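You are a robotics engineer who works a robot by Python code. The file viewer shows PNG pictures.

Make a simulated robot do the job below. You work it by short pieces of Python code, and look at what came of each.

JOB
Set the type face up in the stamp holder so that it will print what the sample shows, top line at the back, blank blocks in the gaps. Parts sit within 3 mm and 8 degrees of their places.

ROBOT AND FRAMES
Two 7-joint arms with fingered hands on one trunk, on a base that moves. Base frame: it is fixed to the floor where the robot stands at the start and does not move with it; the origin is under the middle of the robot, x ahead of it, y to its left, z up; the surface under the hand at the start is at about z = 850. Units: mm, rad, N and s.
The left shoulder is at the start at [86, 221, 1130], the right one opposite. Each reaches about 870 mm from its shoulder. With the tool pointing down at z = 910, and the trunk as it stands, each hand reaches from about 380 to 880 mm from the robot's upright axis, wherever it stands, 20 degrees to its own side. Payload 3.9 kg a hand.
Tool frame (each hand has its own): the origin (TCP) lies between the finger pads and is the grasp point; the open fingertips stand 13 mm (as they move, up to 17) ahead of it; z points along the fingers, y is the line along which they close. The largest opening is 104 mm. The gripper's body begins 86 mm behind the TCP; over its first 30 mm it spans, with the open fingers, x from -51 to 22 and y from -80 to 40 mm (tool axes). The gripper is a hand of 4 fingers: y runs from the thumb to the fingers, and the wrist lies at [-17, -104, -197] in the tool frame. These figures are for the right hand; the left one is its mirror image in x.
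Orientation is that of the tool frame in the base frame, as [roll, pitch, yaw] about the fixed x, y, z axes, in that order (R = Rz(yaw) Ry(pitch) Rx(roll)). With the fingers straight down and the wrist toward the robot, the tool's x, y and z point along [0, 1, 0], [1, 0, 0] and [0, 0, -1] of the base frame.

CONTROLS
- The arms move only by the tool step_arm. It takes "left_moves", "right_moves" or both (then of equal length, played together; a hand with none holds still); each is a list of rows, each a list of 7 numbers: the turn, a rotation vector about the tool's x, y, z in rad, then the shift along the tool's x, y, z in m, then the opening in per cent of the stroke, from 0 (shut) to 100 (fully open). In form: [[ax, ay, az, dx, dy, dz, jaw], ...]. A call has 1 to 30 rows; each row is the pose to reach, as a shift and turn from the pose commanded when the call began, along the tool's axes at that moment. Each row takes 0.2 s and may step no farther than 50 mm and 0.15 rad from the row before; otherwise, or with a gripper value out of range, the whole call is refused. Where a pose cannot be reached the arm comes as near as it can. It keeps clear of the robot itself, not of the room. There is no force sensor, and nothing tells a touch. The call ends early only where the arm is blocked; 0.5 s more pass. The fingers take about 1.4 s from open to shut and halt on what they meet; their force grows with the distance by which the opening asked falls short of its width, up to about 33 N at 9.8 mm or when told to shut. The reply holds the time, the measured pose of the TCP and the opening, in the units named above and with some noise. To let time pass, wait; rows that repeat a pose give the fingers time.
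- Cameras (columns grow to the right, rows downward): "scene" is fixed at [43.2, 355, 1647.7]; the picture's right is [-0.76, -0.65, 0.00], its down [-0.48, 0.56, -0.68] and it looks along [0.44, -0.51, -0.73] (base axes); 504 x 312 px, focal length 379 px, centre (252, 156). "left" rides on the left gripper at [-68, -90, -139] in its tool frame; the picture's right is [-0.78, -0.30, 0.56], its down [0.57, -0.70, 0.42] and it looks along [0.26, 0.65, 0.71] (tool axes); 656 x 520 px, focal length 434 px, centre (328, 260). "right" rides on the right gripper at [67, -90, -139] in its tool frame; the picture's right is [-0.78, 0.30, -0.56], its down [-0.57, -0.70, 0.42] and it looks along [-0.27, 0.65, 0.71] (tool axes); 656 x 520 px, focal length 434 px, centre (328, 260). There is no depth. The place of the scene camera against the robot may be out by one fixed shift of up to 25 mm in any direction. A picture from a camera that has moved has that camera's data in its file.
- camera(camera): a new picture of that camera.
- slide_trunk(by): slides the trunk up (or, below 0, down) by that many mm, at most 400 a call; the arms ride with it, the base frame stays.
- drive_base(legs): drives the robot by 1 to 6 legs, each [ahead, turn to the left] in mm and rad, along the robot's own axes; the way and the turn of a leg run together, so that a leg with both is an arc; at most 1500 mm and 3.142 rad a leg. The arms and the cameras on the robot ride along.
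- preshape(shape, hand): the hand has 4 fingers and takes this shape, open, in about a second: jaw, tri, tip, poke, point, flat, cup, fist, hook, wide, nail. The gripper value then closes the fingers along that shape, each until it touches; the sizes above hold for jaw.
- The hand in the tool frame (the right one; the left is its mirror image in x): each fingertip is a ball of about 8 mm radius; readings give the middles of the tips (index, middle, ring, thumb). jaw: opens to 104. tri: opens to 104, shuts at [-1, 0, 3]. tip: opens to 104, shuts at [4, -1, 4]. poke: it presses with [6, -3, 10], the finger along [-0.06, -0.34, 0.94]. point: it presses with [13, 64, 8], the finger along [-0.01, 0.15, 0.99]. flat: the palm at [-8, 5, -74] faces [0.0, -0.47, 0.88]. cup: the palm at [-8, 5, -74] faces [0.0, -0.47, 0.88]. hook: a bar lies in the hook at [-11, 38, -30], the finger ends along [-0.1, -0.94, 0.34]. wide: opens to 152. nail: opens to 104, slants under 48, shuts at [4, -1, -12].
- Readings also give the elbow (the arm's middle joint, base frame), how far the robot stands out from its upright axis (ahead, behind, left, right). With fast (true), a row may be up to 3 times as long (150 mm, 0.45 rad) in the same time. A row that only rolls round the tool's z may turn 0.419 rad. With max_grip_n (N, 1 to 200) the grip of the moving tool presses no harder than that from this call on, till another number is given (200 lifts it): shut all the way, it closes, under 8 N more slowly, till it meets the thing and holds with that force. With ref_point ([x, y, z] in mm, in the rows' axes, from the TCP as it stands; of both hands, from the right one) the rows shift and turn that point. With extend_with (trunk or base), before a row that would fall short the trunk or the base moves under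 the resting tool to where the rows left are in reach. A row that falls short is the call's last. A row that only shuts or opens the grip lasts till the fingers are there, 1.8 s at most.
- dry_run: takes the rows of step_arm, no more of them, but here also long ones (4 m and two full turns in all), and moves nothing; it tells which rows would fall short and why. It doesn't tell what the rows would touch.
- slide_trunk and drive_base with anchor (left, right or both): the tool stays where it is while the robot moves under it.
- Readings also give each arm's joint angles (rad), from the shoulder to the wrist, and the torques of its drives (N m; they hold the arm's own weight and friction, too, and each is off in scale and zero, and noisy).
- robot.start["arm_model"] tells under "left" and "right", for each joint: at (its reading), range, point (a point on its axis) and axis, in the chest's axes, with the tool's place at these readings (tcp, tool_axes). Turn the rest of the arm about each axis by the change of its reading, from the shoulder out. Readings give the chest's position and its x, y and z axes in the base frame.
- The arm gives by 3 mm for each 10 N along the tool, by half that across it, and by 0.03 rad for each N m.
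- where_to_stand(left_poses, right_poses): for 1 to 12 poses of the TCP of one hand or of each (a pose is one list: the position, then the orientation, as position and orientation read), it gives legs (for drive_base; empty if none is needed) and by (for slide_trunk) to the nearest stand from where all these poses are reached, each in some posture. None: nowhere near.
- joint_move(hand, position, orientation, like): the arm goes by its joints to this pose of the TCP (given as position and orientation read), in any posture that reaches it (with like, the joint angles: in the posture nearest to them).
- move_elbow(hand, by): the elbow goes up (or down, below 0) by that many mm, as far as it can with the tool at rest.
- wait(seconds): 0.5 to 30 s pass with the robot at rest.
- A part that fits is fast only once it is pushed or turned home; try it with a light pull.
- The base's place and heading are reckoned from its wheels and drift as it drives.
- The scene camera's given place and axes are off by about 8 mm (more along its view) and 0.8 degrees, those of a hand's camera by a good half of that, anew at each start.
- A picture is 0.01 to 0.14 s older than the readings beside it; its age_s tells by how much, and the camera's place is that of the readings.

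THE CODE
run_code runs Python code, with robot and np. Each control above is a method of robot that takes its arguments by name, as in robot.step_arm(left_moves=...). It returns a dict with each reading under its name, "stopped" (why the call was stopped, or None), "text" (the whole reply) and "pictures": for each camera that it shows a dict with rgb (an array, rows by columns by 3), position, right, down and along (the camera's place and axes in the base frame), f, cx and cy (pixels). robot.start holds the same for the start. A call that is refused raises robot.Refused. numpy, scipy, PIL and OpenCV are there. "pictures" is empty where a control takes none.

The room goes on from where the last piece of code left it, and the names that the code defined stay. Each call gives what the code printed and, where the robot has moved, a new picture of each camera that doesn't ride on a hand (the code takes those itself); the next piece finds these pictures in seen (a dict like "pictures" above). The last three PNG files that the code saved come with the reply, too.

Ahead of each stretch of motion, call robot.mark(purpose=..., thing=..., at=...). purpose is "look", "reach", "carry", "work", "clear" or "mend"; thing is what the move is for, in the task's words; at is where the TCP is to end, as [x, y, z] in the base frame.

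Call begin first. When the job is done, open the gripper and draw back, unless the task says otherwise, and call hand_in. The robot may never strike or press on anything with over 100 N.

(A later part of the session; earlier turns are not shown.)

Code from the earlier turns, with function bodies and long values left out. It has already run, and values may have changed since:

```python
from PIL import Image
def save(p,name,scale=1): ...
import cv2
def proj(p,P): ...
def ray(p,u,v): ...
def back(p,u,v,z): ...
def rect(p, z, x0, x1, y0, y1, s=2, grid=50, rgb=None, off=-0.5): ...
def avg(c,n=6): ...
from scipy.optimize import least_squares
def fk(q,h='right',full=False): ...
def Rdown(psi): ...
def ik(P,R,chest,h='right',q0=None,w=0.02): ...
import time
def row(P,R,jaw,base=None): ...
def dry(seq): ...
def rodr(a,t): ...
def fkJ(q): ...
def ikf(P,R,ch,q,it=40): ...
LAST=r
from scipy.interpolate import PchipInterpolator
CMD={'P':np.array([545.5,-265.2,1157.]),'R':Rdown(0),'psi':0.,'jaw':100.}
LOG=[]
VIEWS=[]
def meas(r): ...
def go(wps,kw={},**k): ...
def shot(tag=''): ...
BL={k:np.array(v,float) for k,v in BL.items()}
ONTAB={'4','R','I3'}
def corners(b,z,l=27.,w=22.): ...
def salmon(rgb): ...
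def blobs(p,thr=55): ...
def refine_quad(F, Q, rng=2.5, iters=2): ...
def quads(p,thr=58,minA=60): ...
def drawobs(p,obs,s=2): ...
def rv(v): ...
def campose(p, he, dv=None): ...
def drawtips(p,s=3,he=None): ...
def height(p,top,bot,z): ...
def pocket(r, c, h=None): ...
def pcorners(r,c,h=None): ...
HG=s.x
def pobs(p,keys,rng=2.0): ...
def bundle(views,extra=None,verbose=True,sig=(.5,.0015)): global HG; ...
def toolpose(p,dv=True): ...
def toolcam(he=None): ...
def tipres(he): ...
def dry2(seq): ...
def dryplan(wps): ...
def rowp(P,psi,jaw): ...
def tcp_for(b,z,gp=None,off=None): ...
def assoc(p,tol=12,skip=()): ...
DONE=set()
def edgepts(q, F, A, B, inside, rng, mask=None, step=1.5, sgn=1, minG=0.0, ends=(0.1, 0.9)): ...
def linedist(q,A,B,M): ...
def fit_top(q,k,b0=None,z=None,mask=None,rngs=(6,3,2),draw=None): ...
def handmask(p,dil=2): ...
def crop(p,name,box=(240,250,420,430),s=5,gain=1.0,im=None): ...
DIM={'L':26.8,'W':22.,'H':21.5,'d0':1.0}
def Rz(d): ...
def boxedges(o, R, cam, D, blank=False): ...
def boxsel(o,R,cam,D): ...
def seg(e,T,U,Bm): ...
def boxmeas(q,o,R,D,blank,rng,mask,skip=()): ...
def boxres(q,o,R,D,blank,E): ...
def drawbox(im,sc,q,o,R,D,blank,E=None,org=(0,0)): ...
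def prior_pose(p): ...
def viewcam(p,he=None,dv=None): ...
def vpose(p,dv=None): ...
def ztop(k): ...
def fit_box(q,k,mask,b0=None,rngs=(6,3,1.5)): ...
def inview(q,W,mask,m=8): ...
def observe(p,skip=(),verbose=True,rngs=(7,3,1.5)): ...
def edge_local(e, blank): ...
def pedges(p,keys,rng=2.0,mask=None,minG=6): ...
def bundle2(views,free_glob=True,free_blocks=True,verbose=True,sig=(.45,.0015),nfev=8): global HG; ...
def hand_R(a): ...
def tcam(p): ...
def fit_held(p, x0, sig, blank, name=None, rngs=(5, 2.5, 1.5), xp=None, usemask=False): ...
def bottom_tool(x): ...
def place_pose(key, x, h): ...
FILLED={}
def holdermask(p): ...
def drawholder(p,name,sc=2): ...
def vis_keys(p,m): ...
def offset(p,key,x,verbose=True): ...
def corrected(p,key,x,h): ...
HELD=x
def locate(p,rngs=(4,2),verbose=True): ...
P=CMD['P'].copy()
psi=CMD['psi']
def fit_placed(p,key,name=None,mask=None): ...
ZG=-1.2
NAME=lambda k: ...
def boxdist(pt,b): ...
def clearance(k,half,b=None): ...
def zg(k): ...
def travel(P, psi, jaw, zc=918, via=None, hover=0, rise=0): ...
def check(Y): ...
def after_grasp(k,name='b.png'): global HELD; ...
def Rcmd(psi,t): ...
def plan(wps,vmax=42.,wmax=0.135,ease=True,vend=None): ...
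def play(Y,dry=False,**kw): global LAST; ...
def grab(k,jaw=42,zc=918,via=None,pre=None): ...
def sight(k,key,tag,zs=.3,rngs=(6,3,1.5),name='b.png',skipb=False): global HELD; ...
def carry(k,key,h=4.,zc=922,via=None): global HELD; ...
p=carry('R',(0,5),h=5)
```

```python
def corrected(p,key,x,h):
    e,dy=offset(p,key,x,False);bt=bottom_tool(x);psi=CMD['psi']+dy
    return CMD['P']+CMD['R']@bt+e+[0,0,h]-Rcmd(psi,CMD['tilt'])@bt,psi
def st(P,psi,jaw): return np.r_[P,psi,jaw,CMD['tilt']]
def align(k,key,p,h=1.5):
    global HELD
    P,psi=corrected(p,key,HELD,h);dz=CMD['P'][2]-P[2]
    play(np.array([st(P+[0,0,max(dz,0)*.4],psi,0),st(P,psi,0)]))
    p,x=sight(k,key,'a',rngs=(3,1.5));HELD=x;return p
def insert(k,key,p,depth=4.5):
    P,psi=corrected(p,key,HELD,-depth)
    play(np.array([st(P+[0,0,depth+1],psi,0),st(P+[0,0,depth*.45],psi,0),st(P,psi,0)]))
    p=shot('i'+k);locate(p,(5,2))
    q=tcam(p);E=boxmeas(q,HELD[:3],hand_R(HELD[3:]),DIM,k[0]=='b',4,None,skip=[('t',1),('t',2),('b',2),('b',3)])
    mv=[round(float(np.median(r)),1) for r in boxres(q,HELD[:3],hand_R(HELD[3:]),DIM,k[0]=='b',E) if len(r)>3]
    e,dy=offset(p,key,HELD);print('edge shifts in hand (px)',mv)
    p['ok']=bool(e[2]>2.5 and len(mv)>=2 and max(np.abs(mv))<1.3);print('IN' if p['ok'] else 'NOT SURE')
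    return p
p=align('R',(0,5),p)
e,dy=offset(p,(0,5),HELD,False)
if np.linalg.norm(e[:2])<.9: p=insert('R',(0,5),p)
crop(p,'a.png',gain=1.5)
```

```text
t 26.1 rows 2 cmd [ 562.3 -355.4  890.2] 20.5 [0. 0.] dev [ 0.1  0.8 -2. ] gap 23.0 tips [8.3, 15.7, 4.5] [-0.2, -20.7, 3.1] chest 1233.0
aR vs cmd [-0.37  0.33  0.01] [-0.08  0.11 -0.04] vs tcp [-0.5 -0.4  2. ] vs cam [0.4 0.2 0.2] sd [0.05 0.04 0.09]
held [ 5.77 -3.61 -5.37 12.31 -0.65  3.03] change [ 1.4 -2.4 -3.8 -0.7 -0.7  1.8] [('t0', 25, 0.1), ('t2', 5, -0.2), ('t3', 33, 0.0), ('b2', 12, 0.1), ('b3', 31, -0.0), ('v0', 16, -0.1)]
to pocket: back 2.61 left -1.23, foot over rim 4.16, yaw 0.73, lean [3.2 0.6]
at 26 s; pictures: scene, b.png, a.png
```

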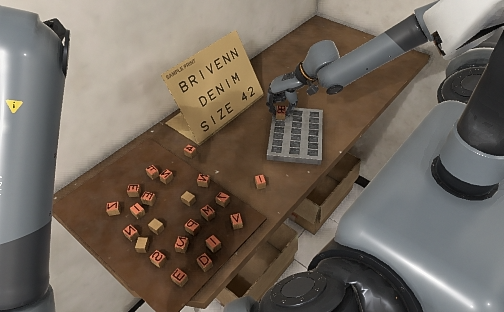

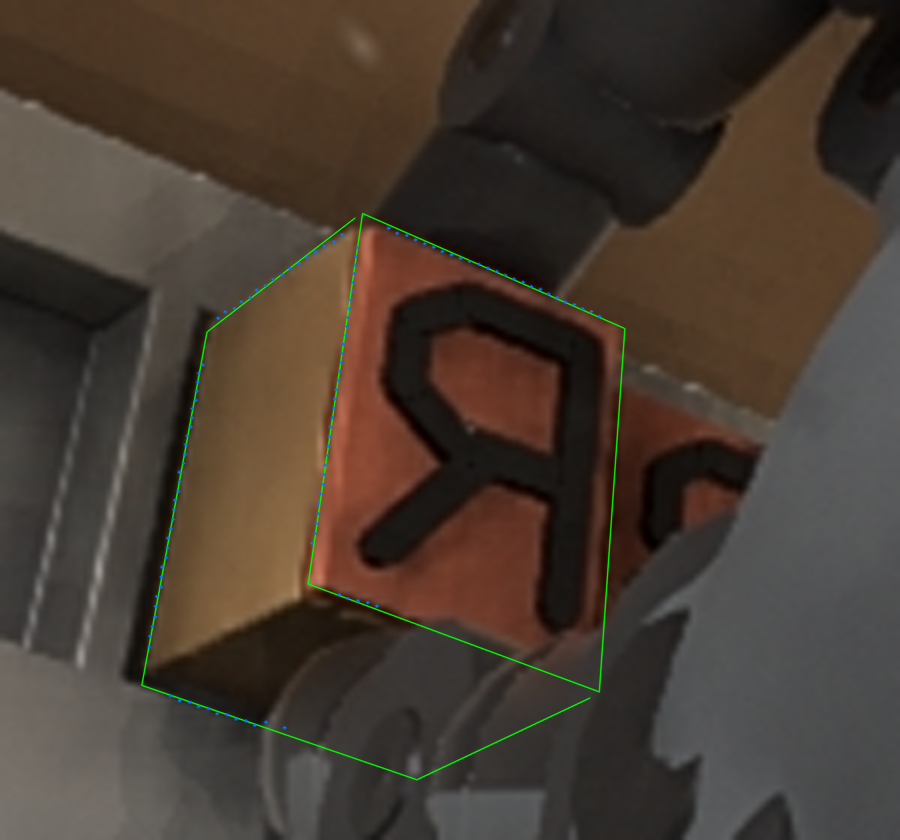

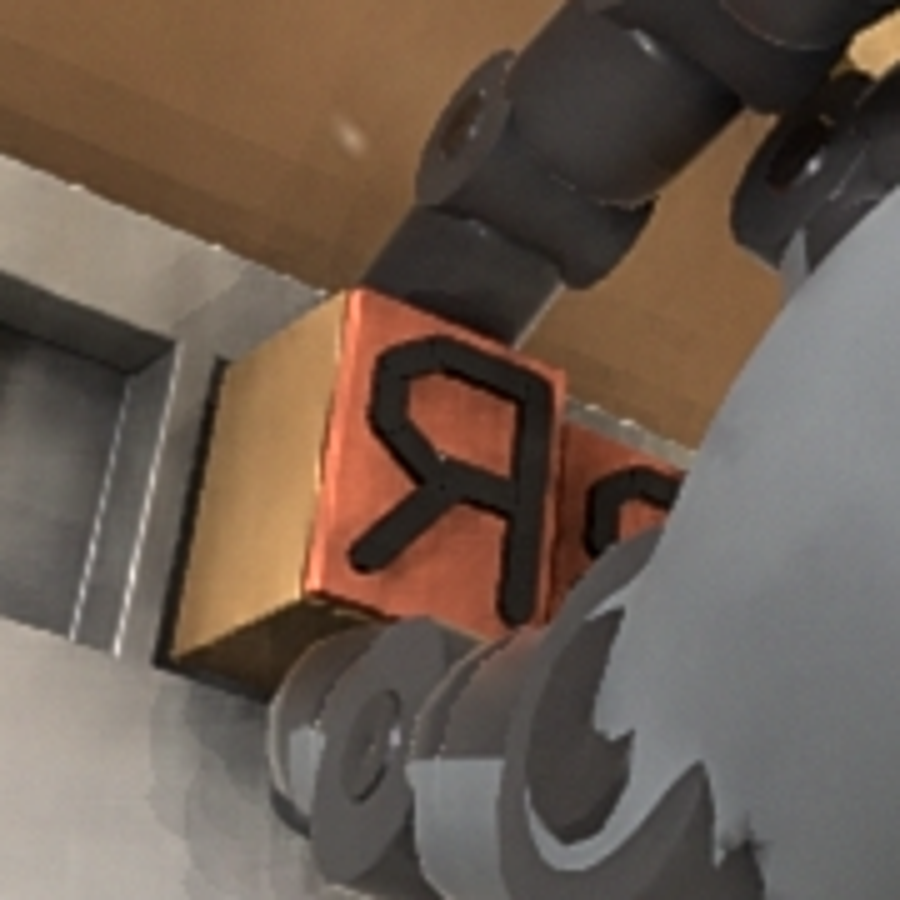

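```python
def boxmeas(q,o,R,D,blank,rng,mask,skip=(),grey=False):
    f=q['rgb'].astype(float);Fs=f[...,0]-f[...,1];T,U,Bm=boxedges(o,R,q['position'],D,blank);out=[]
    Fy=f[...,0]-f[...,2]
    for e in boxsel(o,R,q['position'],D):
        if e[:2] in skip: continue
        A,B=seg(e,T,U,Bm)
        if e[0]=='t' and not blank: t,M,w=edgepts(q,Fs,A,B,T.mean(0),rng,mask,minG=4)
        elif grey and e[0]=='b': t,M,w=edgepts(q,Fy,A,B,(U.mean(0)+Bm.mean(0))/2,rng,mask,minG=4)
        else: t,M,w=edgepts(q,f,A,B,(U.mean(0)+Bm.mean(0))/2,rng,mask,minG=5)
        out.append((e,M))
    return out
TM=np.zeros((520,656),np.uint8);cv2.fillPoly(TM,[np.array([[292,394],[300,379],[318,371],[345,374],[352,370],[366,354],[378,340],[420,340],[420,430],[292,430]],np.int32)],1)
def fit_held(p,x0,sig,blank,name=None,rngs=(5,2.5,1.5),xp=None,grey=False):
    q=tcam(p);x=np.array(x0,float);xp=x.copy() if xp is None else xp
    for rng in rngs:
        E=boxmeas(q,x[:3],hand_R(x[3:]),DIM,blank,rng,TM,skip=[] if blank else [('t',1)],grey=grey);c=max(.4,rng/3)
        def f(y):
            r=np.concatenate(boxres(q,y[:3],hand_R(y[3:]),DIM,blank,E));return np.r_[np.sign(r)*c*np.sqrt(np.log1p((r/c)**2)),(y-xp)/sig]
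        x=least_squares(f,x,max_nfev=15).x
    rs=boxres(q,x[:3],hand_R(x[3:]),DIM,blank,E)
    info=[(e[0]+str(e[1]),len(r),round(float(np.median(r)),1)) for (e,M),r in zip(E,rs) if len(r)>2]
    if name:
        box=(250,270,400,410);sc=5;im=cv2.resize(np.clip(p['rgb'][box[1]:box[3],box[0]:box[2]]*1.3,0,255).astype(np.uint8),None,fx=sc,fy=sc,interpolation=cv2.INTER_CUBIC)
        drawbox(im,sc,q,x[:3],hand_R(x[3:]),DIM,blank,E,org=box[:2]);Image.fromarray(im).save(name)
    return x,info
def sight(k,key,tag,zs=.2,rngs=(6,3,1.5),name='b.png',x0=None):
    p=shot(tag+k);locate(p,(5,2));x0=HELD if x0 is None else x0
    x,info=fit_held(p,x0,np.array([5,5,zs,10,3,3]),k[0]=='b',name,rngs=rngs,grey=True);print('held',x.round(2),'change',(x-x0).round(1),info)
    p['x']=x;offset(p,key,x);return p,x
HELD=VIEWS[-2]['x']
for v in VIEWS[-2:]:
    x,info=fit_held(v,HELD,np.array([5,5,.2,10,3,3]),False,'b.png',rngs=(3,1.5),grey=True);print(x.round(2),info);offset(v,(0,5),x)
HELD=x;p=VIEWS[-1]
e,dy=offset(p,(0,5),HELD,False)
def insert(k,key,p,depth=4.5):
    P,psi=corrected(p,key,HELD,-depth);top=min(depth+1.5,CMD['P'][2]-P[2])
    play(np.array([st(P+[0,0,top],psi,0),st(P+[0,0,depth*.5],psi,0),st(P,psi,0)]))
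    return verify(k,key)
def verify(k,key):
    p=shot('i'+k);locate(p,(5,2))
    q=tcam(p);E=boxmeas(q,HELD[:3],hand_R(HELD[3:]),DIM,k[0]=='b',4,None,skip=[('t',1),('t',2),('b',2),('b',3)])
    mv=[round(float(np.median(r)),1) for r in boxres(q,HELD[:3],hand_R(HELD[3:]),DIM,k[0]=='b',E) if len(r)>3]
    e,dy=offset(p,key,HELD);print('edge shifts in hand (px)',mv)
    p['ok']=bool(e[2]>2.5 and len(mv)>=2 and max(np.abs(mv))<1.3);print('IN' if p['ok'] else 'NOT SURE')
    return p
if np.linalg.norm(e[:2])<.9: p=insert('R',(0,5),p)
crop(p,'a.png',gain=1.5,s=4)
```

```text
[ 4.35 -1.24 -1.6  13.06  0.09  1.23] [('t0', 24, 0.2), ('t2', 6, -0.0), ('t3', 32, -0.0), ('b2', 11, -0.1), ('b3', 31, 0.1), ('v0', 15, 0.4)]
to pocket: back 0.06 left -1.74, foot over rim 6.21, yaw 1.98, lean [ 1.4 -0. ]
[ 4.33 -1.2  -1.57 12.95 -0.06  1.02] [('t0', 24, 0.2), ('t2', 6, -0.1), ('t3', 32, 0.0), ('b2', 10, -0.2), ('b3', 31, 0.2), ('v0', 15, 0.6)]
to pocket: back -0.16 left 0.50, foot over rim 0.33, yaw 0.07, lean [1.2 0.1]
t 27.1 rows 3 cmd [ 561.9 -355.   885.4] 20.6 [0. 0.] dev [1.4 1.2 0.2] gap 23.0 tips [8.3, 15.7, 4.5] [-0.2, -20.7, 3.1] chest 1233.0
iR vs cmd [-0.48  0.56  0.88] [-0.08  0.05 -0.09] vs tcp [-1.9 -0.7  0.7] vs cam [ 0.1 -1.2  0.4] sd [0.04 0.04 0.09]
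to pocket: back -0.06 left -0.24, foot over rim -3.63, yaw 0.05, lean [1.1 0.1]
edge shifts in hand (px) [0.1, -0.0, 0.5, -2.3]
NOT SURE
at 27 s; pictures: scene, b.png, a.png
```

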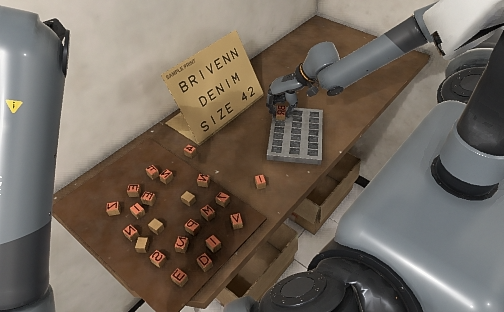

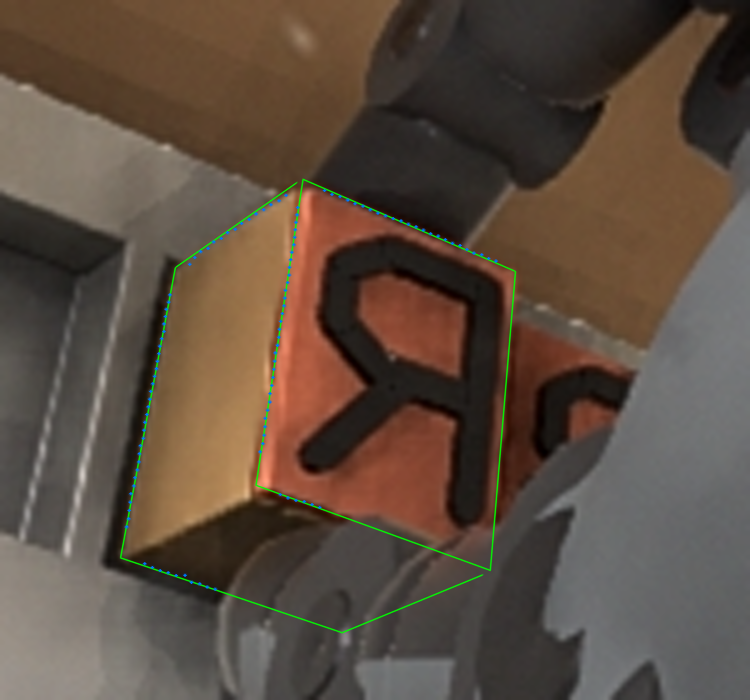

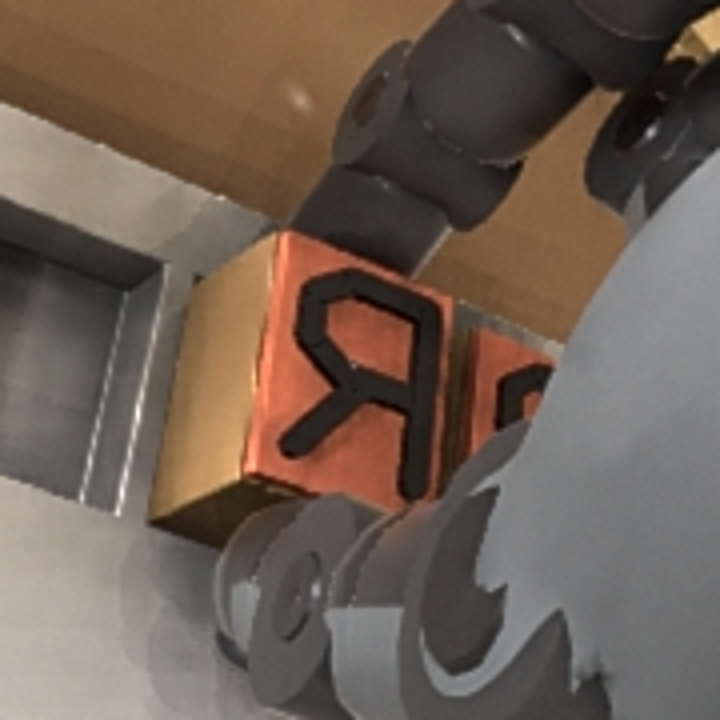

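```python
for L in LOG[-3:]: print(L[4]['right_joint torques'])
def verify(k,key):
    p=shot('i'+k);locate(p,(5,2))
    q=tcam(p);E=boxmeas(q,HELD[:3],hand_R(HELD[3:]),DIM,k[0]=='b',4,None,skip=[('t',1),('t',2),('b',2),('b',3),('v',2)])
    mv=[round(float(np.median(r)),1) for r in boxres(q,HELD[:3],hand_R(HELD[3:]),DIM,k[0]=='b',E) if len(r)>3]
    e,dy=offset(p,key,HELD);dt=np.array(LOG[-1][4]['right_joint torques'])-LOG[-2][4]['right_joint torques']
    print('edge shifts in hand (px)',mv,'torque change',dt[:4].round(1))
    p['ok']=bool(e[2]>2.5 and len(mv)>=2 and max(np.abs(mv))<1.3);print('IN' if p['ok'] else 'NOT SURE')
    return p
def release(k,key,jaw=32,name='c.png'):
    P=CMD['P'].copy();psi=CMD['psi']
    robot.mark(purpose='clear',thing=NAME(k),at=[float(v) for v in P+[0,0,24]])
    play(np.array([st(P,psi,jaw),st(P+[0,0,4],psi,jaw),st(P+[0,0,13],psi,jaw),st(P+[0,0,24],psi,jaw)]))
    FILLED[key]=k;DONE.add(k)
    p=shot('r'+k);locate(p,(5,2));x=fit_placed(p,key,mask=TM)
    crop(p,name,box=(200,260,420,450),gain=1.4,s=3)
    ok=abs(x[2]-HG[3]-13.5)<1.6;print('SEATED' if ok else 'CHECK SEAT');return ok
if release('R',(0,5)):
    p=grab('I3');save(p,'a.png',1.5)
```

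```text
[11.5, 4.24, 6.61, -0.05, -0.57, 0.68, 0.19]
[12.14, 4.21, 6.75, 0.07, -0.57, 0.8, 0.17]
[11.87, 4.04, 6.44, 0.02, -0.4, 0.79, 0.14]
t 29.1 rows 4 cmd [ 561.9 -355.   909.4] 20.6 [0. 0.] dev [-0.7 -0.4 -0.6] gap 34.4 tips [9.5, 23.1, 4.4] [0.4, -25.8, 3.3] chest 1233.0
rR vs cmd [-0.43  0.31  0.79] [-0.11  0.08 -0.09] vs tcp [0.3 0.7 1.4] vs cam [-0.2 -0.  -0.8] sd [0.07 0.06 0.11]
R face over rim 13.1 off [ 0.6 -1.1] yaw 0.4 [22, 13, 30]
SEATED
clearance [('7', 104.9), ('7', 82.7)]
t 33.8 rows 14 cmd [ 444.1 -130.2  870.5] -47.0 [0. 0.] dev [-0.9  0.9 -0. ] gap 23.8 tips [8.1, 14.8, 2.9] [-0.9, -22.0, 2.2] chest 1229.1
held I3 [ 3.56 -2.08 -1.44 15.53 -0.43 -0.38] was [ 4.8  0.3 -1.1] [('t0', 24, 0.2), ('t2', 3, 0.2), ('t3', 33, -0.0), ('b2', 9, 0.1), ('b3', 32, 0.1), ('v0', 15, 0.2)]
at 34 s; pictures: scene, c.png, b.png, a.png
```

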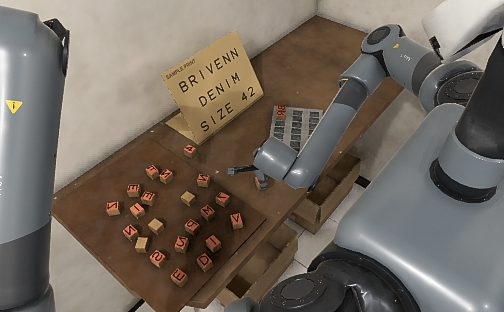

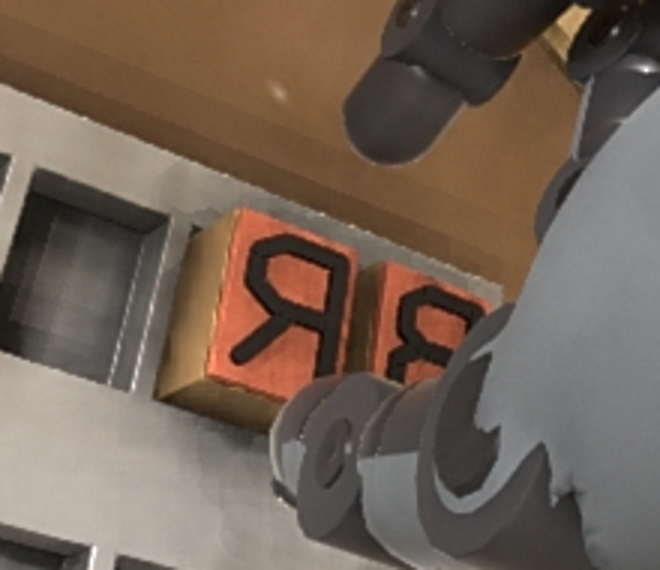

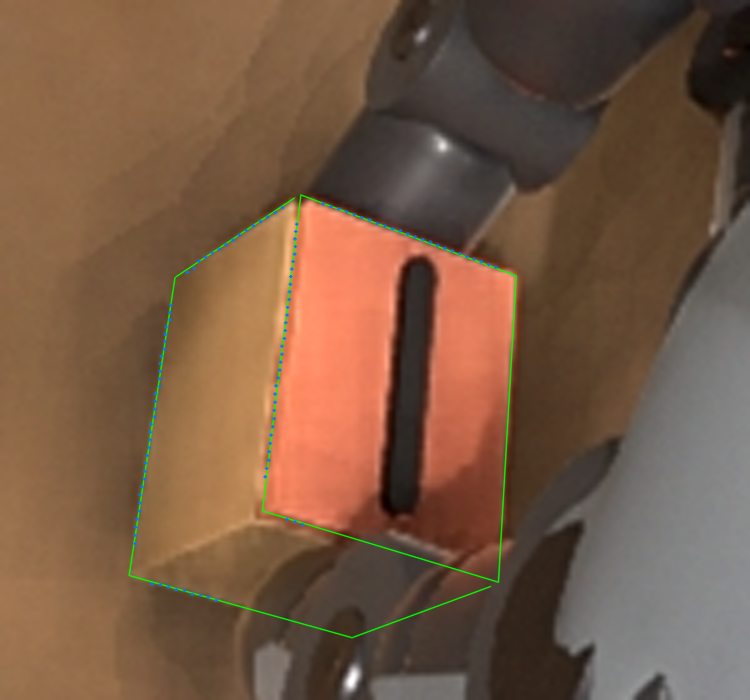

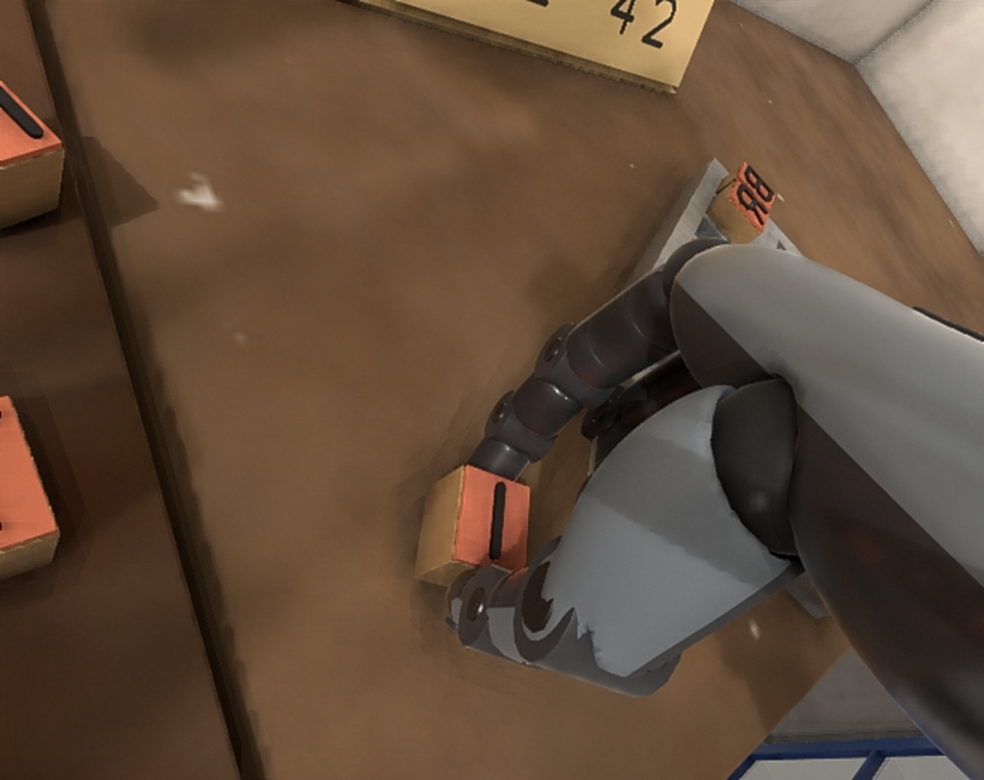

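```python
GP=np.array([4.5,-1.0]);OFF=13.
DEV=np.array([-.43,.25,.5])
def carry(k,key,h=3.5,zc=922,via=None):
    global HELD
    x0=HELD+[.65,0,0,-2,0,0]
    P,psi=place_pose(key,x0,h);P=P-DEV
    robot.mark(purpose='carry',thing=NAME(k),at=[float(v) for v in P-[0,0,h+5]])
    Y=plan(travel(P,psi,0,zc,via,hover=16,rise=909-CMD['P'][2]));check(Y);play(Y)
    p,x=sight(k,key,'p',x0=x0);HELD=x;return p
def insert(k,key,p,depth=4.8,blend=.4):
    P,psi=corrected(p,key,HELD,-depth)
    P=P+blend*((vpose(p)[0]-p['Pc'])-DEV)
    top=min(depth+1.8,CMD['P'][2]-P[2])
    play(np.array([st(P+[0,0,top],psi,0),st(P+[0,0,depth*.55],psi,0),st(P,psi,0)]))
    return verify(k,key)
def setdown(k,key,**kw):
    x0=HELD.copy();p=carry(k,key,**kw);e,dy=offset(p,key,HELD,False)
    if abs(HELD[2]-x0[2])>.8 or np.abs(HELD[4:]).max()>4 or np.linalg.norm(e[:2])>2.5 or abs(dy)>4: print('LOOK FIRST');crop(p,'a.png',gain=1.4,s=4);return False
    if np.linalg.norm(e[:2])>1.5: p=align(k,key,p,2.0)
    p=insert(k,key,p)
    if not p['ok']: crop(p,'a.png',gain=1.4,s=4);return False
    return release(k,key)
ok=setdown('I3',(0,4))
```

```text
t 36.9 rows 13 cmd [ 547.3 -332.3  893. ] 20.0 [0. 0.] dev [-2.7  1.1 -1. ] gap 21.2 tips [7.2, 16.2, 4.4] [-0.1, -21.0, 3.0] chest 1235.6
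pI3 vs cmd [-0.97  0.2   0.65] [-0.01  0.33  0.13] vs tcp [ 1.7 -0.9  1.7] vs cam [ 0.  -1.   1.1] sd [0.04 0.04 0.08]
held [ 4.79 -1.66 -1.38 13.08 -0.21  0.65] change [ 0.6  0.4  0.1 -0.4  0.2  1. ] [('t0', 24, -0.1), ('t2', 7, -0.2), ('t3', 33, 0.0), ('b2', 11, -0.2), ('b3', 31, 0.0), ('v0', 15, 0.3)]
to pocket: back 0.44 left -0.87, foot over rim 3.62, yaw 0.31, lean [0.9 0. ]
t 37.8 rows 3 cmd [ 547.9 -332.8  884.7] 20.3 [0. 0.] dev [-0.5  0.9 -0.9] gap 21.2 tips [7.2, 16.2, 4.4] [-0.1, -21.0, 3.0] chest 1235.6
iI3 vs cmd [-0.32  0.08 -0.03] [ 0.01  0.3  -0.15] vs tcp [ 0.2 -0.8  0.8] vs cam [-0.6 -0.7  0.2] sd [0.04 0.03 0.08]
to pocket: back -0.33 left 0.35, foot over rim -5.42, yaw 0.28, lean [0.9 0. ]
edge shifts in hand (px) [-0.4, -0.0, 0.6] torque change [-0.   1.1 -0.7  0.8]
IN
t 39.9 rows 4 cmd [ 547.9 -332.8  908.7] 20.3 [0. 0.] dev [0.3 1.5 0.5] gap 34.3 tips [8.6, 24.8, 3.3] [0.0, -25.1, 3.0] chest 1235.5
rI3 vs cmd [-0.52  0.63  0.71] [-0.01  0.28 -0.18] vs tcp [-0.8 -0.9  0.2] vs cam [0.4 0.7 0.6] sd [0.07 0.05 0.1 ]
I3 face over rim 11.9 off [ 1.4 -1.7] yaw -0.2 [22, 13, 30]
SEATED
at 40 s; pictures: scene, b.png, c.png
```

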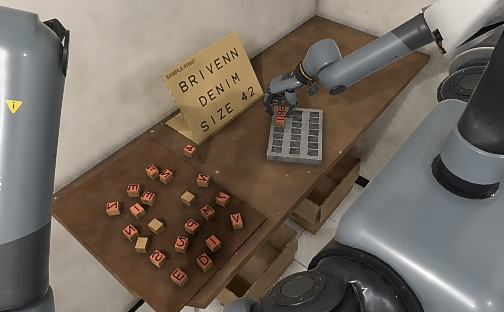

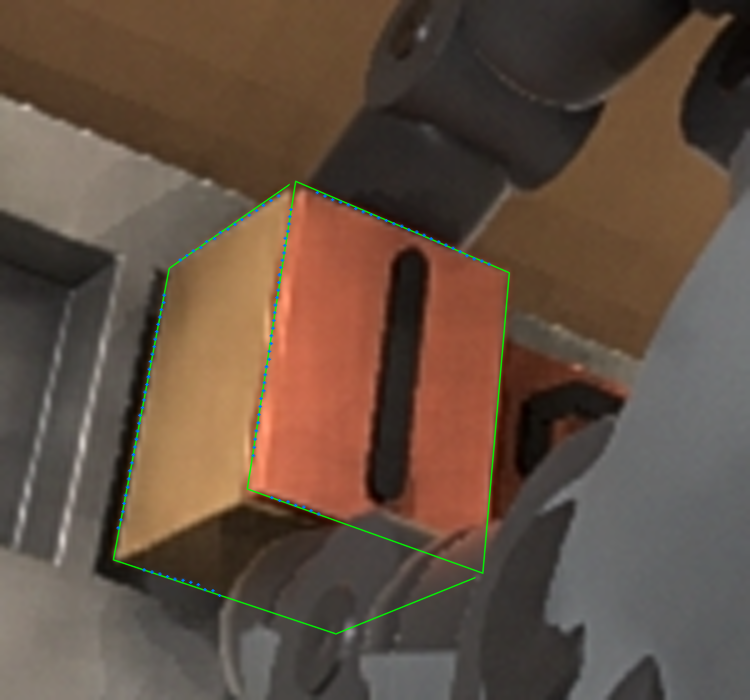

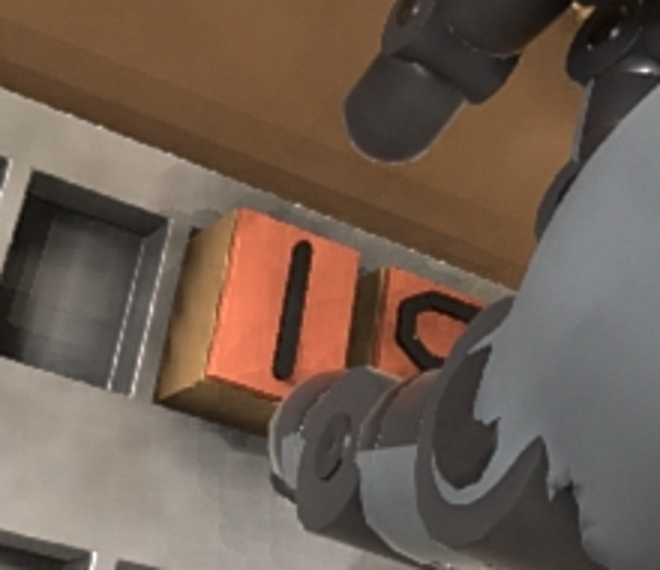

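```python
def fit_placed(p,key,name=None,mask=None):
    q=viewcam(p);bl=FILLED[key][0]=='b';pk=pocket(*key);x=np.r_[pk[:2],HG[3]+13.5,pk[2]];x0=x.copy()
    m=np.zeros((520,656),np.uint8) if mask is None else mask
    for rng in (5,2.5,1.5):
        E=boxmeas(q,x[:3],Rz(x[3]),DIM,bl,rng,m,skip=[('b',i) for i in range(4)]+[('v',i) for i in range(4)]+([] if bl else [('t',1)]));c=max(.4,rng/3)
        def f(y):
            r=np.concatenate(boxres(q,y[:3],Rz(y[3]),DIM,bl,E));return np.r_[np.sign(r)*c*np.sqrt(np.log1p((r/c)**2)),(y-x0)/[.4,.4,10,3]]
        x=least_squares(f,x).x
    print(FILLED[key],'face over rim %.1f'%(x[2]-HG[3]),'off',(Rz(pk[2])[:2,:2].T@(x[:2]-pk[:2])).round(1),'yaw %.1f'%(x[3]-pk[2]),[len(M) for e,M in E])
    return x
fit_placed(VIEWS[-1],(0,4),mask=TM)
def drawmap(p,name,sc=1.5):
    q=viewcam(p);im=cv2.resize(p['rgb'],None,fx=sc,fy=sc,interpolation=cv2.INTER_CUBIC);m=handmask(p)
    for k in BL:
        if k not in DONE and inview(q,corners(BL[k],ztop(k)),m,0)>0: drawbox(im,sc,q,np.r_[BL[k][:2],ztop(k)],Rz(BL[k][2]),DIM,k[0]=='b')
    Image.fromarray(im).save(name)
def hover(k,jaw=42,zc=918,via=None,h=26):
    P,psi=tcp_for(BL[k],zg(k));print('clearance',[(a,float(b)) for a,b in clearance(k,8.5+jaw/2)])
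    robot.mark(purpose='reach',thing=NAME(k),at=[float(v) for v in P])
    Y=plan(travel(P+[0,0,h],psi,jaw,zc,via));check(Y);play(Y)
    p=shot('h'+k);out=observe(p,rngs=(14,7,3,1.5));return p,out
def descend(k,jaw=None):
    P,psi=tcp_for(BL[k],zg(k));jaw=CMD['jaw'] if jaw is None else jaw;print('clearance',[(a,float(b)) for a,b in clearance(k,8.5+jaw/2)])
    Y=plan([(P+[0,0,15],psi,jaw),(P,psi,jaw)]);check(Y)
    play(np.vstack([Y,np.r_[P,psi,0,0,0]]),max_grip_n=10)
    return after_grasp(k)
# shift the blocks seen only by the scene camera by the offset found for their neighbours
for k,v in {'7':[476.5,-16,4],'I2':[405,86,-2],'D':[387,133,173],'E3':[401,193,182],'S':[468,195,2],'2':[460,135,125],'b1':[521,193,-52],'N2':[568,192,0],'Z':[660,178,52]}.items(): BL[k]=np.array(v,float)
p,out=hover('V');drawmap(p,'a.png',2)
```

```text
I3 face over rim 14.9 off [-0.  -0.4] yaw -0.4 [22, 13, 31]
clearance [('7', 28.8), ('I2', 52.9)]
t 43.0 rows 13 cmd [406.3   3.3 905.5] -45.8 [0. 0.] dev [ 1.8  1.5 -0.4] gap 43.9 tips [9.1, 28.6, 3.8] [-0.6, -30.9, 3.3] chest 1229.9
hV {'b3': ([-0.4, 0.2, 0.7], 8), 'N3': ([-0.4, 0.6, 0.6], 6), 'P': ([1.1, 0.9, 0.0], 5), 'M': ([0.1, 0.1, -0.1], 6), '7': ([1.1, -1.6, 3.4], 6), 'I2': ([1.9, -1.6, -3.8], 5), 'V': ([-0.8, -0.8, -0.5], 5)}
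at 43 s; pictures: scene, a.png
```

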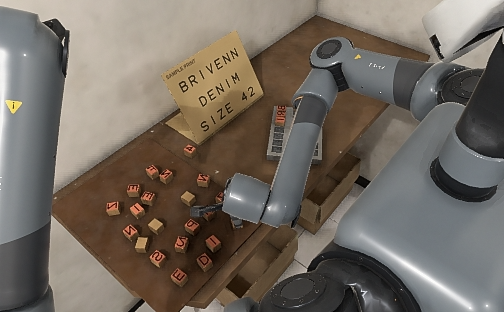

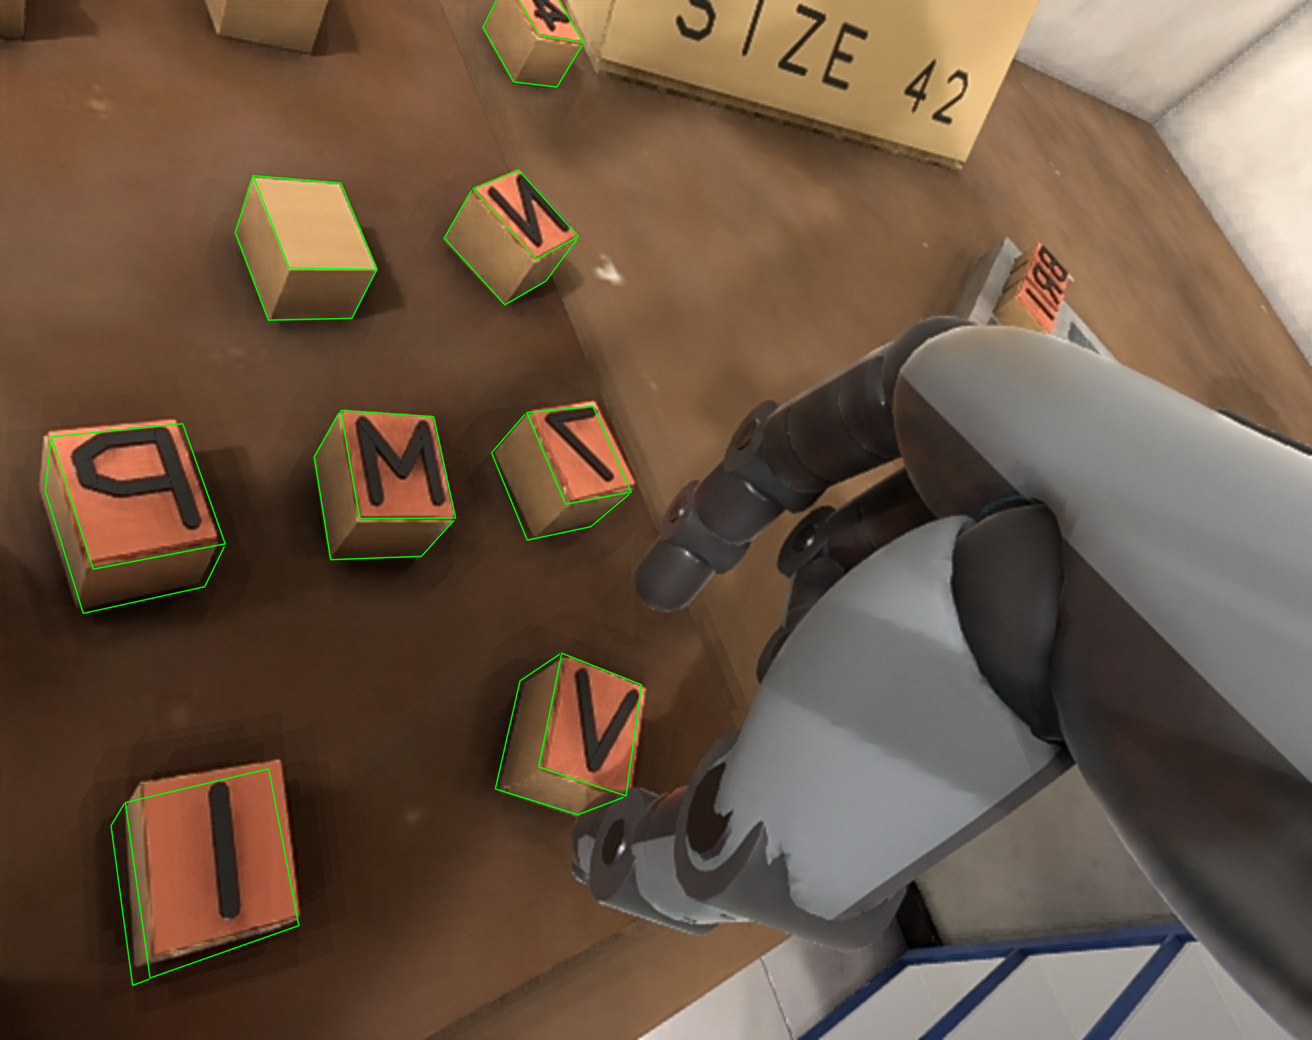

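```python
for k,b in out.items(): BL[k]=b
KEY=lambda:[v for v in VIEWS if (v.get('eo') or v.get('pe')) and (v['tag'][0] in 'swhg' or v['tag'] in ('pB2','aR','iI3'))]
t0=time.time();bundle2(KEY());print(time.time()-t0)
print({k:v.round(1).tolist() for k,v in BL.items() if k not in DONE})
p=descend('V');save(p,'a.png',1.5)
```

```text
rms 0.41 he [-1.57 -0.59 -3.37] [ 0.46 -0.23 -0.24] sd [0.71 0.82 1.39] [0.08 0.07 0.09]
zm zt l w L W H [880.7  871.74  26.44  21.82  26.91  21.83  21.59] [1.41 1.4 ]
holder [ 487.04 -333.97   33.47  869.9    26.94   49.76   28.28   23.31] [0.76 0.66 0.12 1.41 0.05 0.09 0.05 0.05]
start vs cmd [ 0.01  0.26 -0.2 ] [0.03 0.04 0.06] vs tcp [-0.5  0.7  0.8] vs cam [ 1.3 -0.4 -0.3] sd [0.37 0.37 0.41]
w1 vs cmd [-0.46 -0.36 -0.1 ] [-0.02  0.23  0.13] vs tcp [ 0.8 -0.6 -0.2] vs cam [ 0.3  1.1 -0.4] sd [0.26 0.29 0.28]
w2 vs cmd [-0.07  0.05  0.03] [-0.03 -0.28 -0.03] vs tcp [0.6 1.  0.7] vs cam [0.4 0.7 0.7] sd [0.26 0.25 0.26]
hB vs cmd [-0.02 -0.39  0.27] [ 0.05  0.24 -0.01] vs tcp [-1.3  0.3  0.3] vs cam [ 1.2  0.7 -1.3] sd [0.27 0.29 0.23]
gB vs cmd [ 0.02 -0.14  0.25] [0.04 0.24 0.05] vs tcp [-0.4 -1.1  0.1] vs cam [ 0.1 -0.2 -0.5] sd [0.27 0.29 0.23]
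pB2 vs cmd [-0.37  0.3  -0.3 ] [0.03 0.14 0.04] vs tcp [ 0.4 -0.   1.4] vs cam [ 0.3 -0.5 -1.1] sd [0.27 0.27 0.25]
gR vs cmd [-0.23  0.26 -0.07] [-0.19 -0.05  0.21] vs tcp [-0.4 -0.8 -0.5] vs cam [0.8 0.1 0.5] sd [0.36 0.3  0.28]
aR vs cmd [-0.29  0.33 -0.27] [-0.09  0.13 -0.08] vs tcp [-0.4 -0.4  1.7] vs cam [ 0.5  0.2 -0.1] sd [0.25 0.25 0.24]
iI3 vs cmd [-0.22  0.1  -0.34] [-0.01  0.31 -0.2 ] vs tcp [ 0.3 -0.8  0.5] vs cam [-0.5 -0.7 -0.1] sd [0.23 0.24 0.24]
hV vs cmd [0.3  0.36 0.12] [ 0.15 -0.2  -0.09] vs tcp [-1.5 -1.1  0.5] vs cam [ 0.4  0.4 -1.2] sd [0.29 0.28 0.28]
3.2674853801727295
{'Z': [660.0, 178.0, 52.0], 'E1': [666.7, 109.5, 41.2], 'F': [679.7, 40.0, -6.0], 'N1': [640.3, 25.8, 94.0], 'I1': [609.3, 141.7, -2.5], 'E2': [619.2, 101.2, 23.0], 'N2': [568.0, 192.0, 0.0], 'b1': [521.0, 193.0, -52.0], 'b2': [541.2, 140.1, 5.3], 'b3': [543.9, 36.1, 5.5], 'N3': [556.6, -28.6, 29.5], 'S': [468.0, 195.0, 2.0], '2': [460.0, 135.0, 125.0], 'P': [474.8, 86.4, 5.4], 'M': [476.1, 34.3, -5.5], '7': [477.4, -17.6, 7.4], 'E3': [401.0, 193.0, 182.0], 'D': [387.0, 133.0, 173.0], 'I2': [406.7, 84.7, -6.0], 'V': [407.8, 6.6, -33.4], '4': [668.0, -81.5, 9.8]}
clearance [('7', 30.3), ('I2', 53.1)]
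t 45.5 rows 4 cmd [405.2   2.8 879.5] -46.4 [0. 0.] dev [ 0.7  0.6 -0.5] gap 21.2 tips [8.3, 15.7, 3.3] [-1.9, -20.2, 4.0] chest 1230.1
gV vs cmd [0.32 0.3  0.22] [ 0.17 -0.11  0.07] vs tcp [-0.4 -0.3  0.7] vs cam [-0.8 -0.3 -0.7] sd [0.04 0.05 0.15]
held V [ 3.3  -0.75 -1.37 16.55 -0.7   0.83] was [ 4.1 -1.  -1. ] [('t0', 24, 0.2), ('t2', 4, 0.3), ('t3', 33, -0.0), ('b2', 8, 0.2), ('b3', 31, 0.1), ('v0', 15, 0.4)]
at 45 s; pictures: scene, b.png, a.png
```

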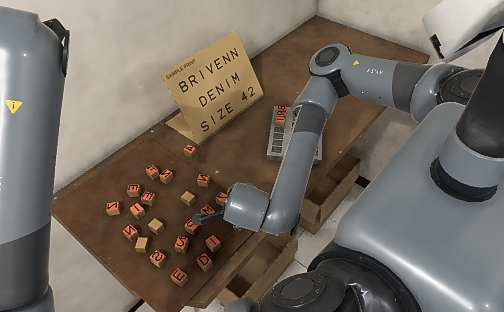

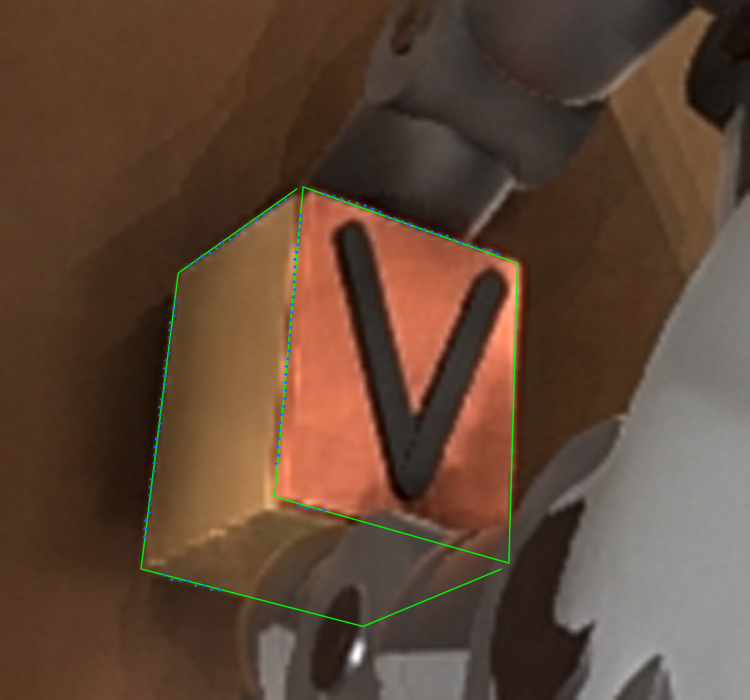

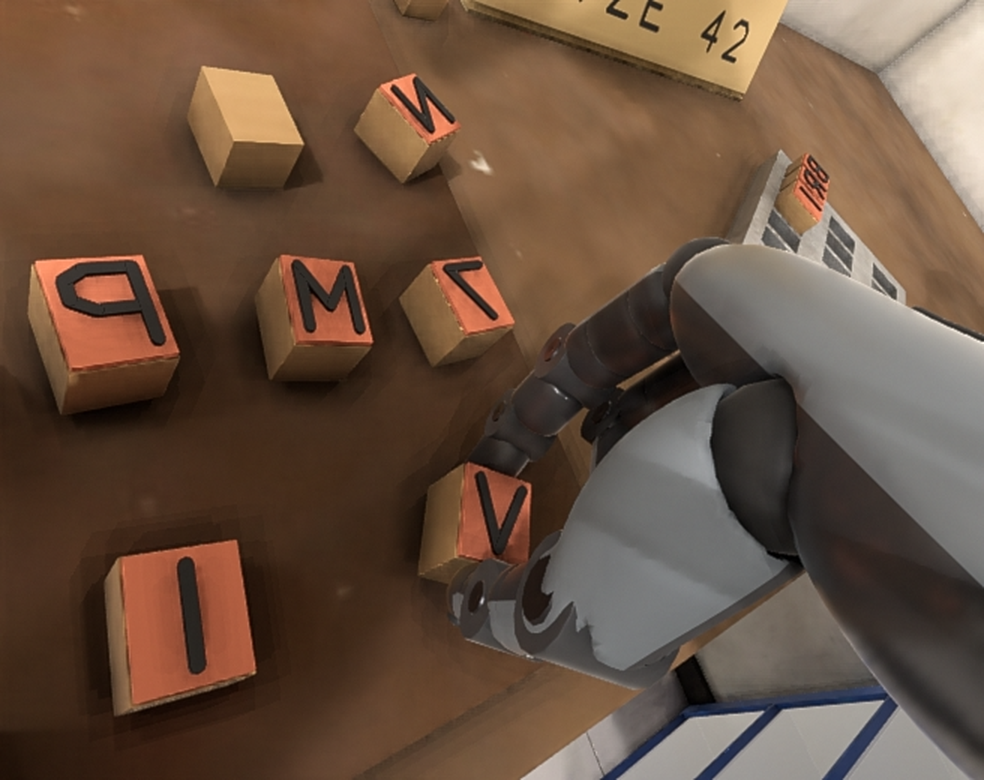

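```python
DEV=np.array([-.35,.25,.2])
def carry(k,key,h=3.5,zc=922,via=None):
    global HELD
    x0=HELD+[.9,0.1,0,0,0,0];x0[3]=13+.3*(HELD[3]-15.5)
    P,psi=place_pose(key,x0,h);P=P-DEV
    robot.mark(purpose='carry',thing=NAME(k),at=[float(v) for v in P-[0,0,h+5]])
    Y=plan(travel(P,psi,0,zc,via,hover=16,rise=909-CMD['P'][2]));check(Y);play(Y)
    p,x=sight(k,key,'p',x0=x0);HELD=x;return p
ok=setdown('V',(0,3))
for k in ['E1','E2','N3','N1']: print(k,clearance(k,29.5),clearance(k,25.5))
```

```text
t 48.7 rows 14 cmd [ 531.1 -310.1  893.4] 20.2 [0. 0.] dev [-1.   0.5 -1.1] gap 21.2 tips [8.3, 15.7, 3.3] [-1.4, -21.2, 2.6] chest 1230.8
pV vs cmd [-0.74  0.07 -0.35] [0.19 0.07 0.02] vs tcp [ 0.2 -0.4  0.8] vs cam [ 0.2  0.2 -0.5] sd [0.04 0.04 0.08]
held [ 4.07 -0.87 -1.37 14.37 -0.31  1.21] change [-0.1 -0.2 -0.   1.1  0.4  0.4] [('t0', 24, 0.1), ('t2', 7, -0.0), ('t3', 32, 0.0), ('b2', 8, -0.1), ('b3', 31, 0.1), ('v0', 15, 0.5)]
to pocket: back 0.79 left -0.19, foot over rim 2.96, yaw -1.07, lean [1.2 0.1]
t 49.6 rows 3 cmd [ 531.6 -309.9  885.4] 19.1 [0. 0.] dev [-0.2  0.   0.5] gap 21.2 tips [8.3, 15.7, 3.3] [-1.4, -21.2, 2.6] chest 1230.8
iV vs cmd [-0.65 -0.38  0.02] [0.17 0.07 0.06] vs tcp [-0.4 -0.4 -0.4] vs cam [ 0.3 -0.3 -1. ] sd [0.04 0.03 0.08]
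to pocket: back 0.35 left 0.41, foot over rim -4.65, yaw -0.04, lean [1.2 0.1]
edge shifts in hand (px) [0.2, 0.0, 0.6] torque change [ 0.1  0.5 -0.   0.1]
IN
t 51.7 rows 4 cmd [ 531.6 -309.9  909.4] 19.1 [0. 0.] dev [-0.5  0.   0.2] gap 33.1 tips [9.1, 23.9, 3.9] [0.1, -25.7, 2.7] chest 1233.4
rV vs cmd [-0.01 -0.06  0.5 ] [0.17 0.07 0.06] vs tcp [ 0.5 -0.1  0.3] vs cam [ 0.8 -1.6 -0.4] sd [0.06 0.05 0.09]
V face over rim 14.3 off [-0.2 -0.5] yaw -0.2 [22, 13, 30]
SEATED
E1 [('Z', np.float64(42.6)), ('E2', np.float64(10.7))] [('Z', np.float64(42.8)), ('E2', np.float64(12.2))]
E2 [('E1', np.float64(4.8)), ('I1', np.float64(41.8))] [('E1', np.float64(7.1)), ('I1', np.float64(40.0))]
N3 [('b3', np.float64(47.0)), ('7', np.float64(42.0))] [('b3', np.float64(47.1)), ('7', np.float64(44.6))]
N1 [('F', np.float64(29.3)), ('F', np.float64(41.0))] [('F', np.float64(28.6)), ('F', np.float64(37.9))]
at 52 s; pictures: scene, b.png, c.png
```

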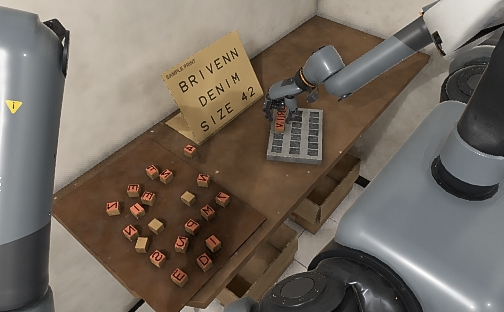

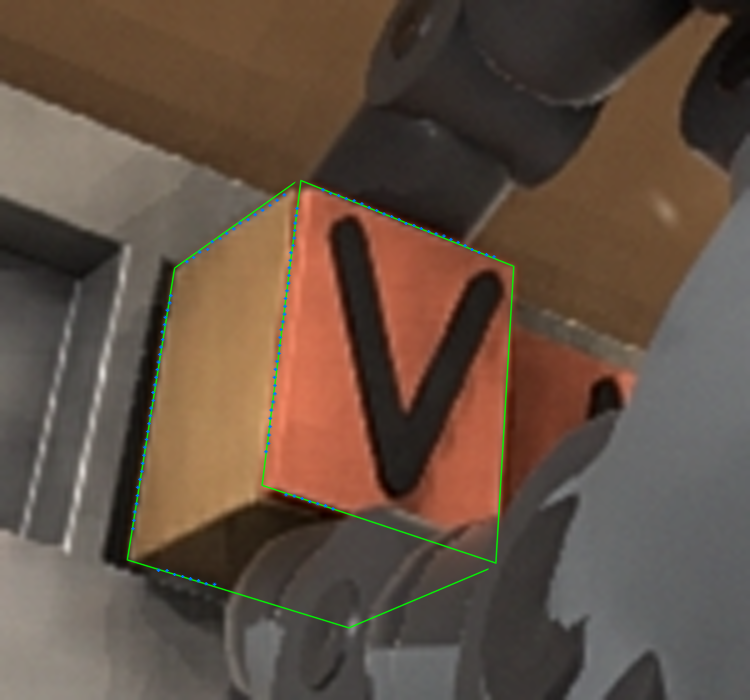

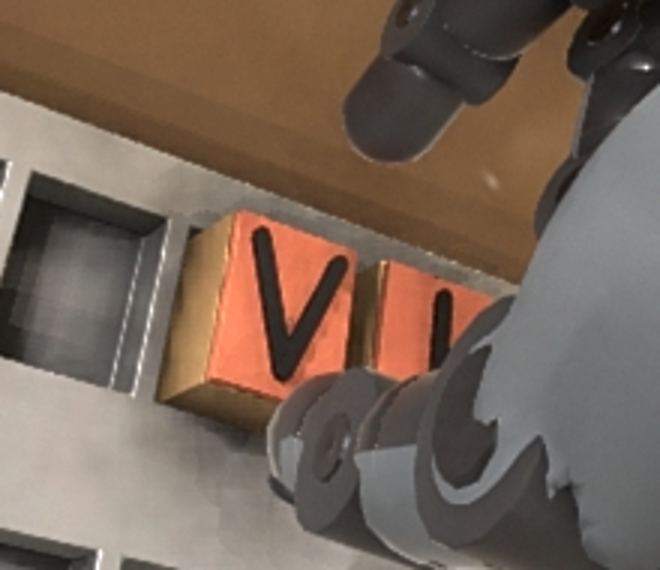

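```python
GP0=GP.copy();OFF0=OFF
GP=GP0+[1.5,0];OFF=10.5
p,out=hover('E1',jaw=33,via=[(np.array([600,-60,921.]),24,33)])
for k,b in out.items(): BL[k]=b
def tipclear(k,p=None):
    P,psi=tcp_for(BL[k],zg(k));R=Rdown(psi);o=[]
    for t in np.array(LAST['right_fingertips'])[[0,3]]:
        w=(P+R@t)[:2];ds={j:boxdist(w,BL[j]) for j in BL if j!=k and j not in DONE};j=min(ds,key=ds.get);o.append((j,round(float(ds[j]),1),'own',round(float(boxdist(w,BL[k])),1)))
    print('tip middles to',o)
def mapfit():
    bundle2([v for v in VIEWS if v.get('eo')],free_glob=False,verbose=1)
mapfit();tipclear('E1');drawmap(p,'a.png',1.5)
```

```text
clearance [('Z', 42.8), ('E2', 12.5)]
t 55.0 rows 14 cmd [670.7 104.9 905.5] 30.7 [0. 0.] dev [ 0.1  0.4 -0.6] gap 33.1 tips [9.1, 23.9, 3.9] [0.1, -25.7, 2.7] chest 1233.5
hE1 {'Z': ([2.3, -1.2, 1.0], 6), 'E1': ([2.4, 0.3, 0.4], 5), 'I1': ([1.9, 0.5, -0.0], 7), 'E2': ([2.1, 0.4, -0.1], 6)}
hE1 vs cmd [-1.18 -0.28 -0.92] [-0.    0.1  -0.04] vs tcp [-1.3 -0.7 -0.3] vs cam [-0.8  0.1 -1.7] sd [0.21 0.18 0.25]
tip middles to [('Z', 42.6, 'own', 11.5), ('E2', 13.4, 'own', 11.9)]
at 55 s; pictures: scene, a.png
```

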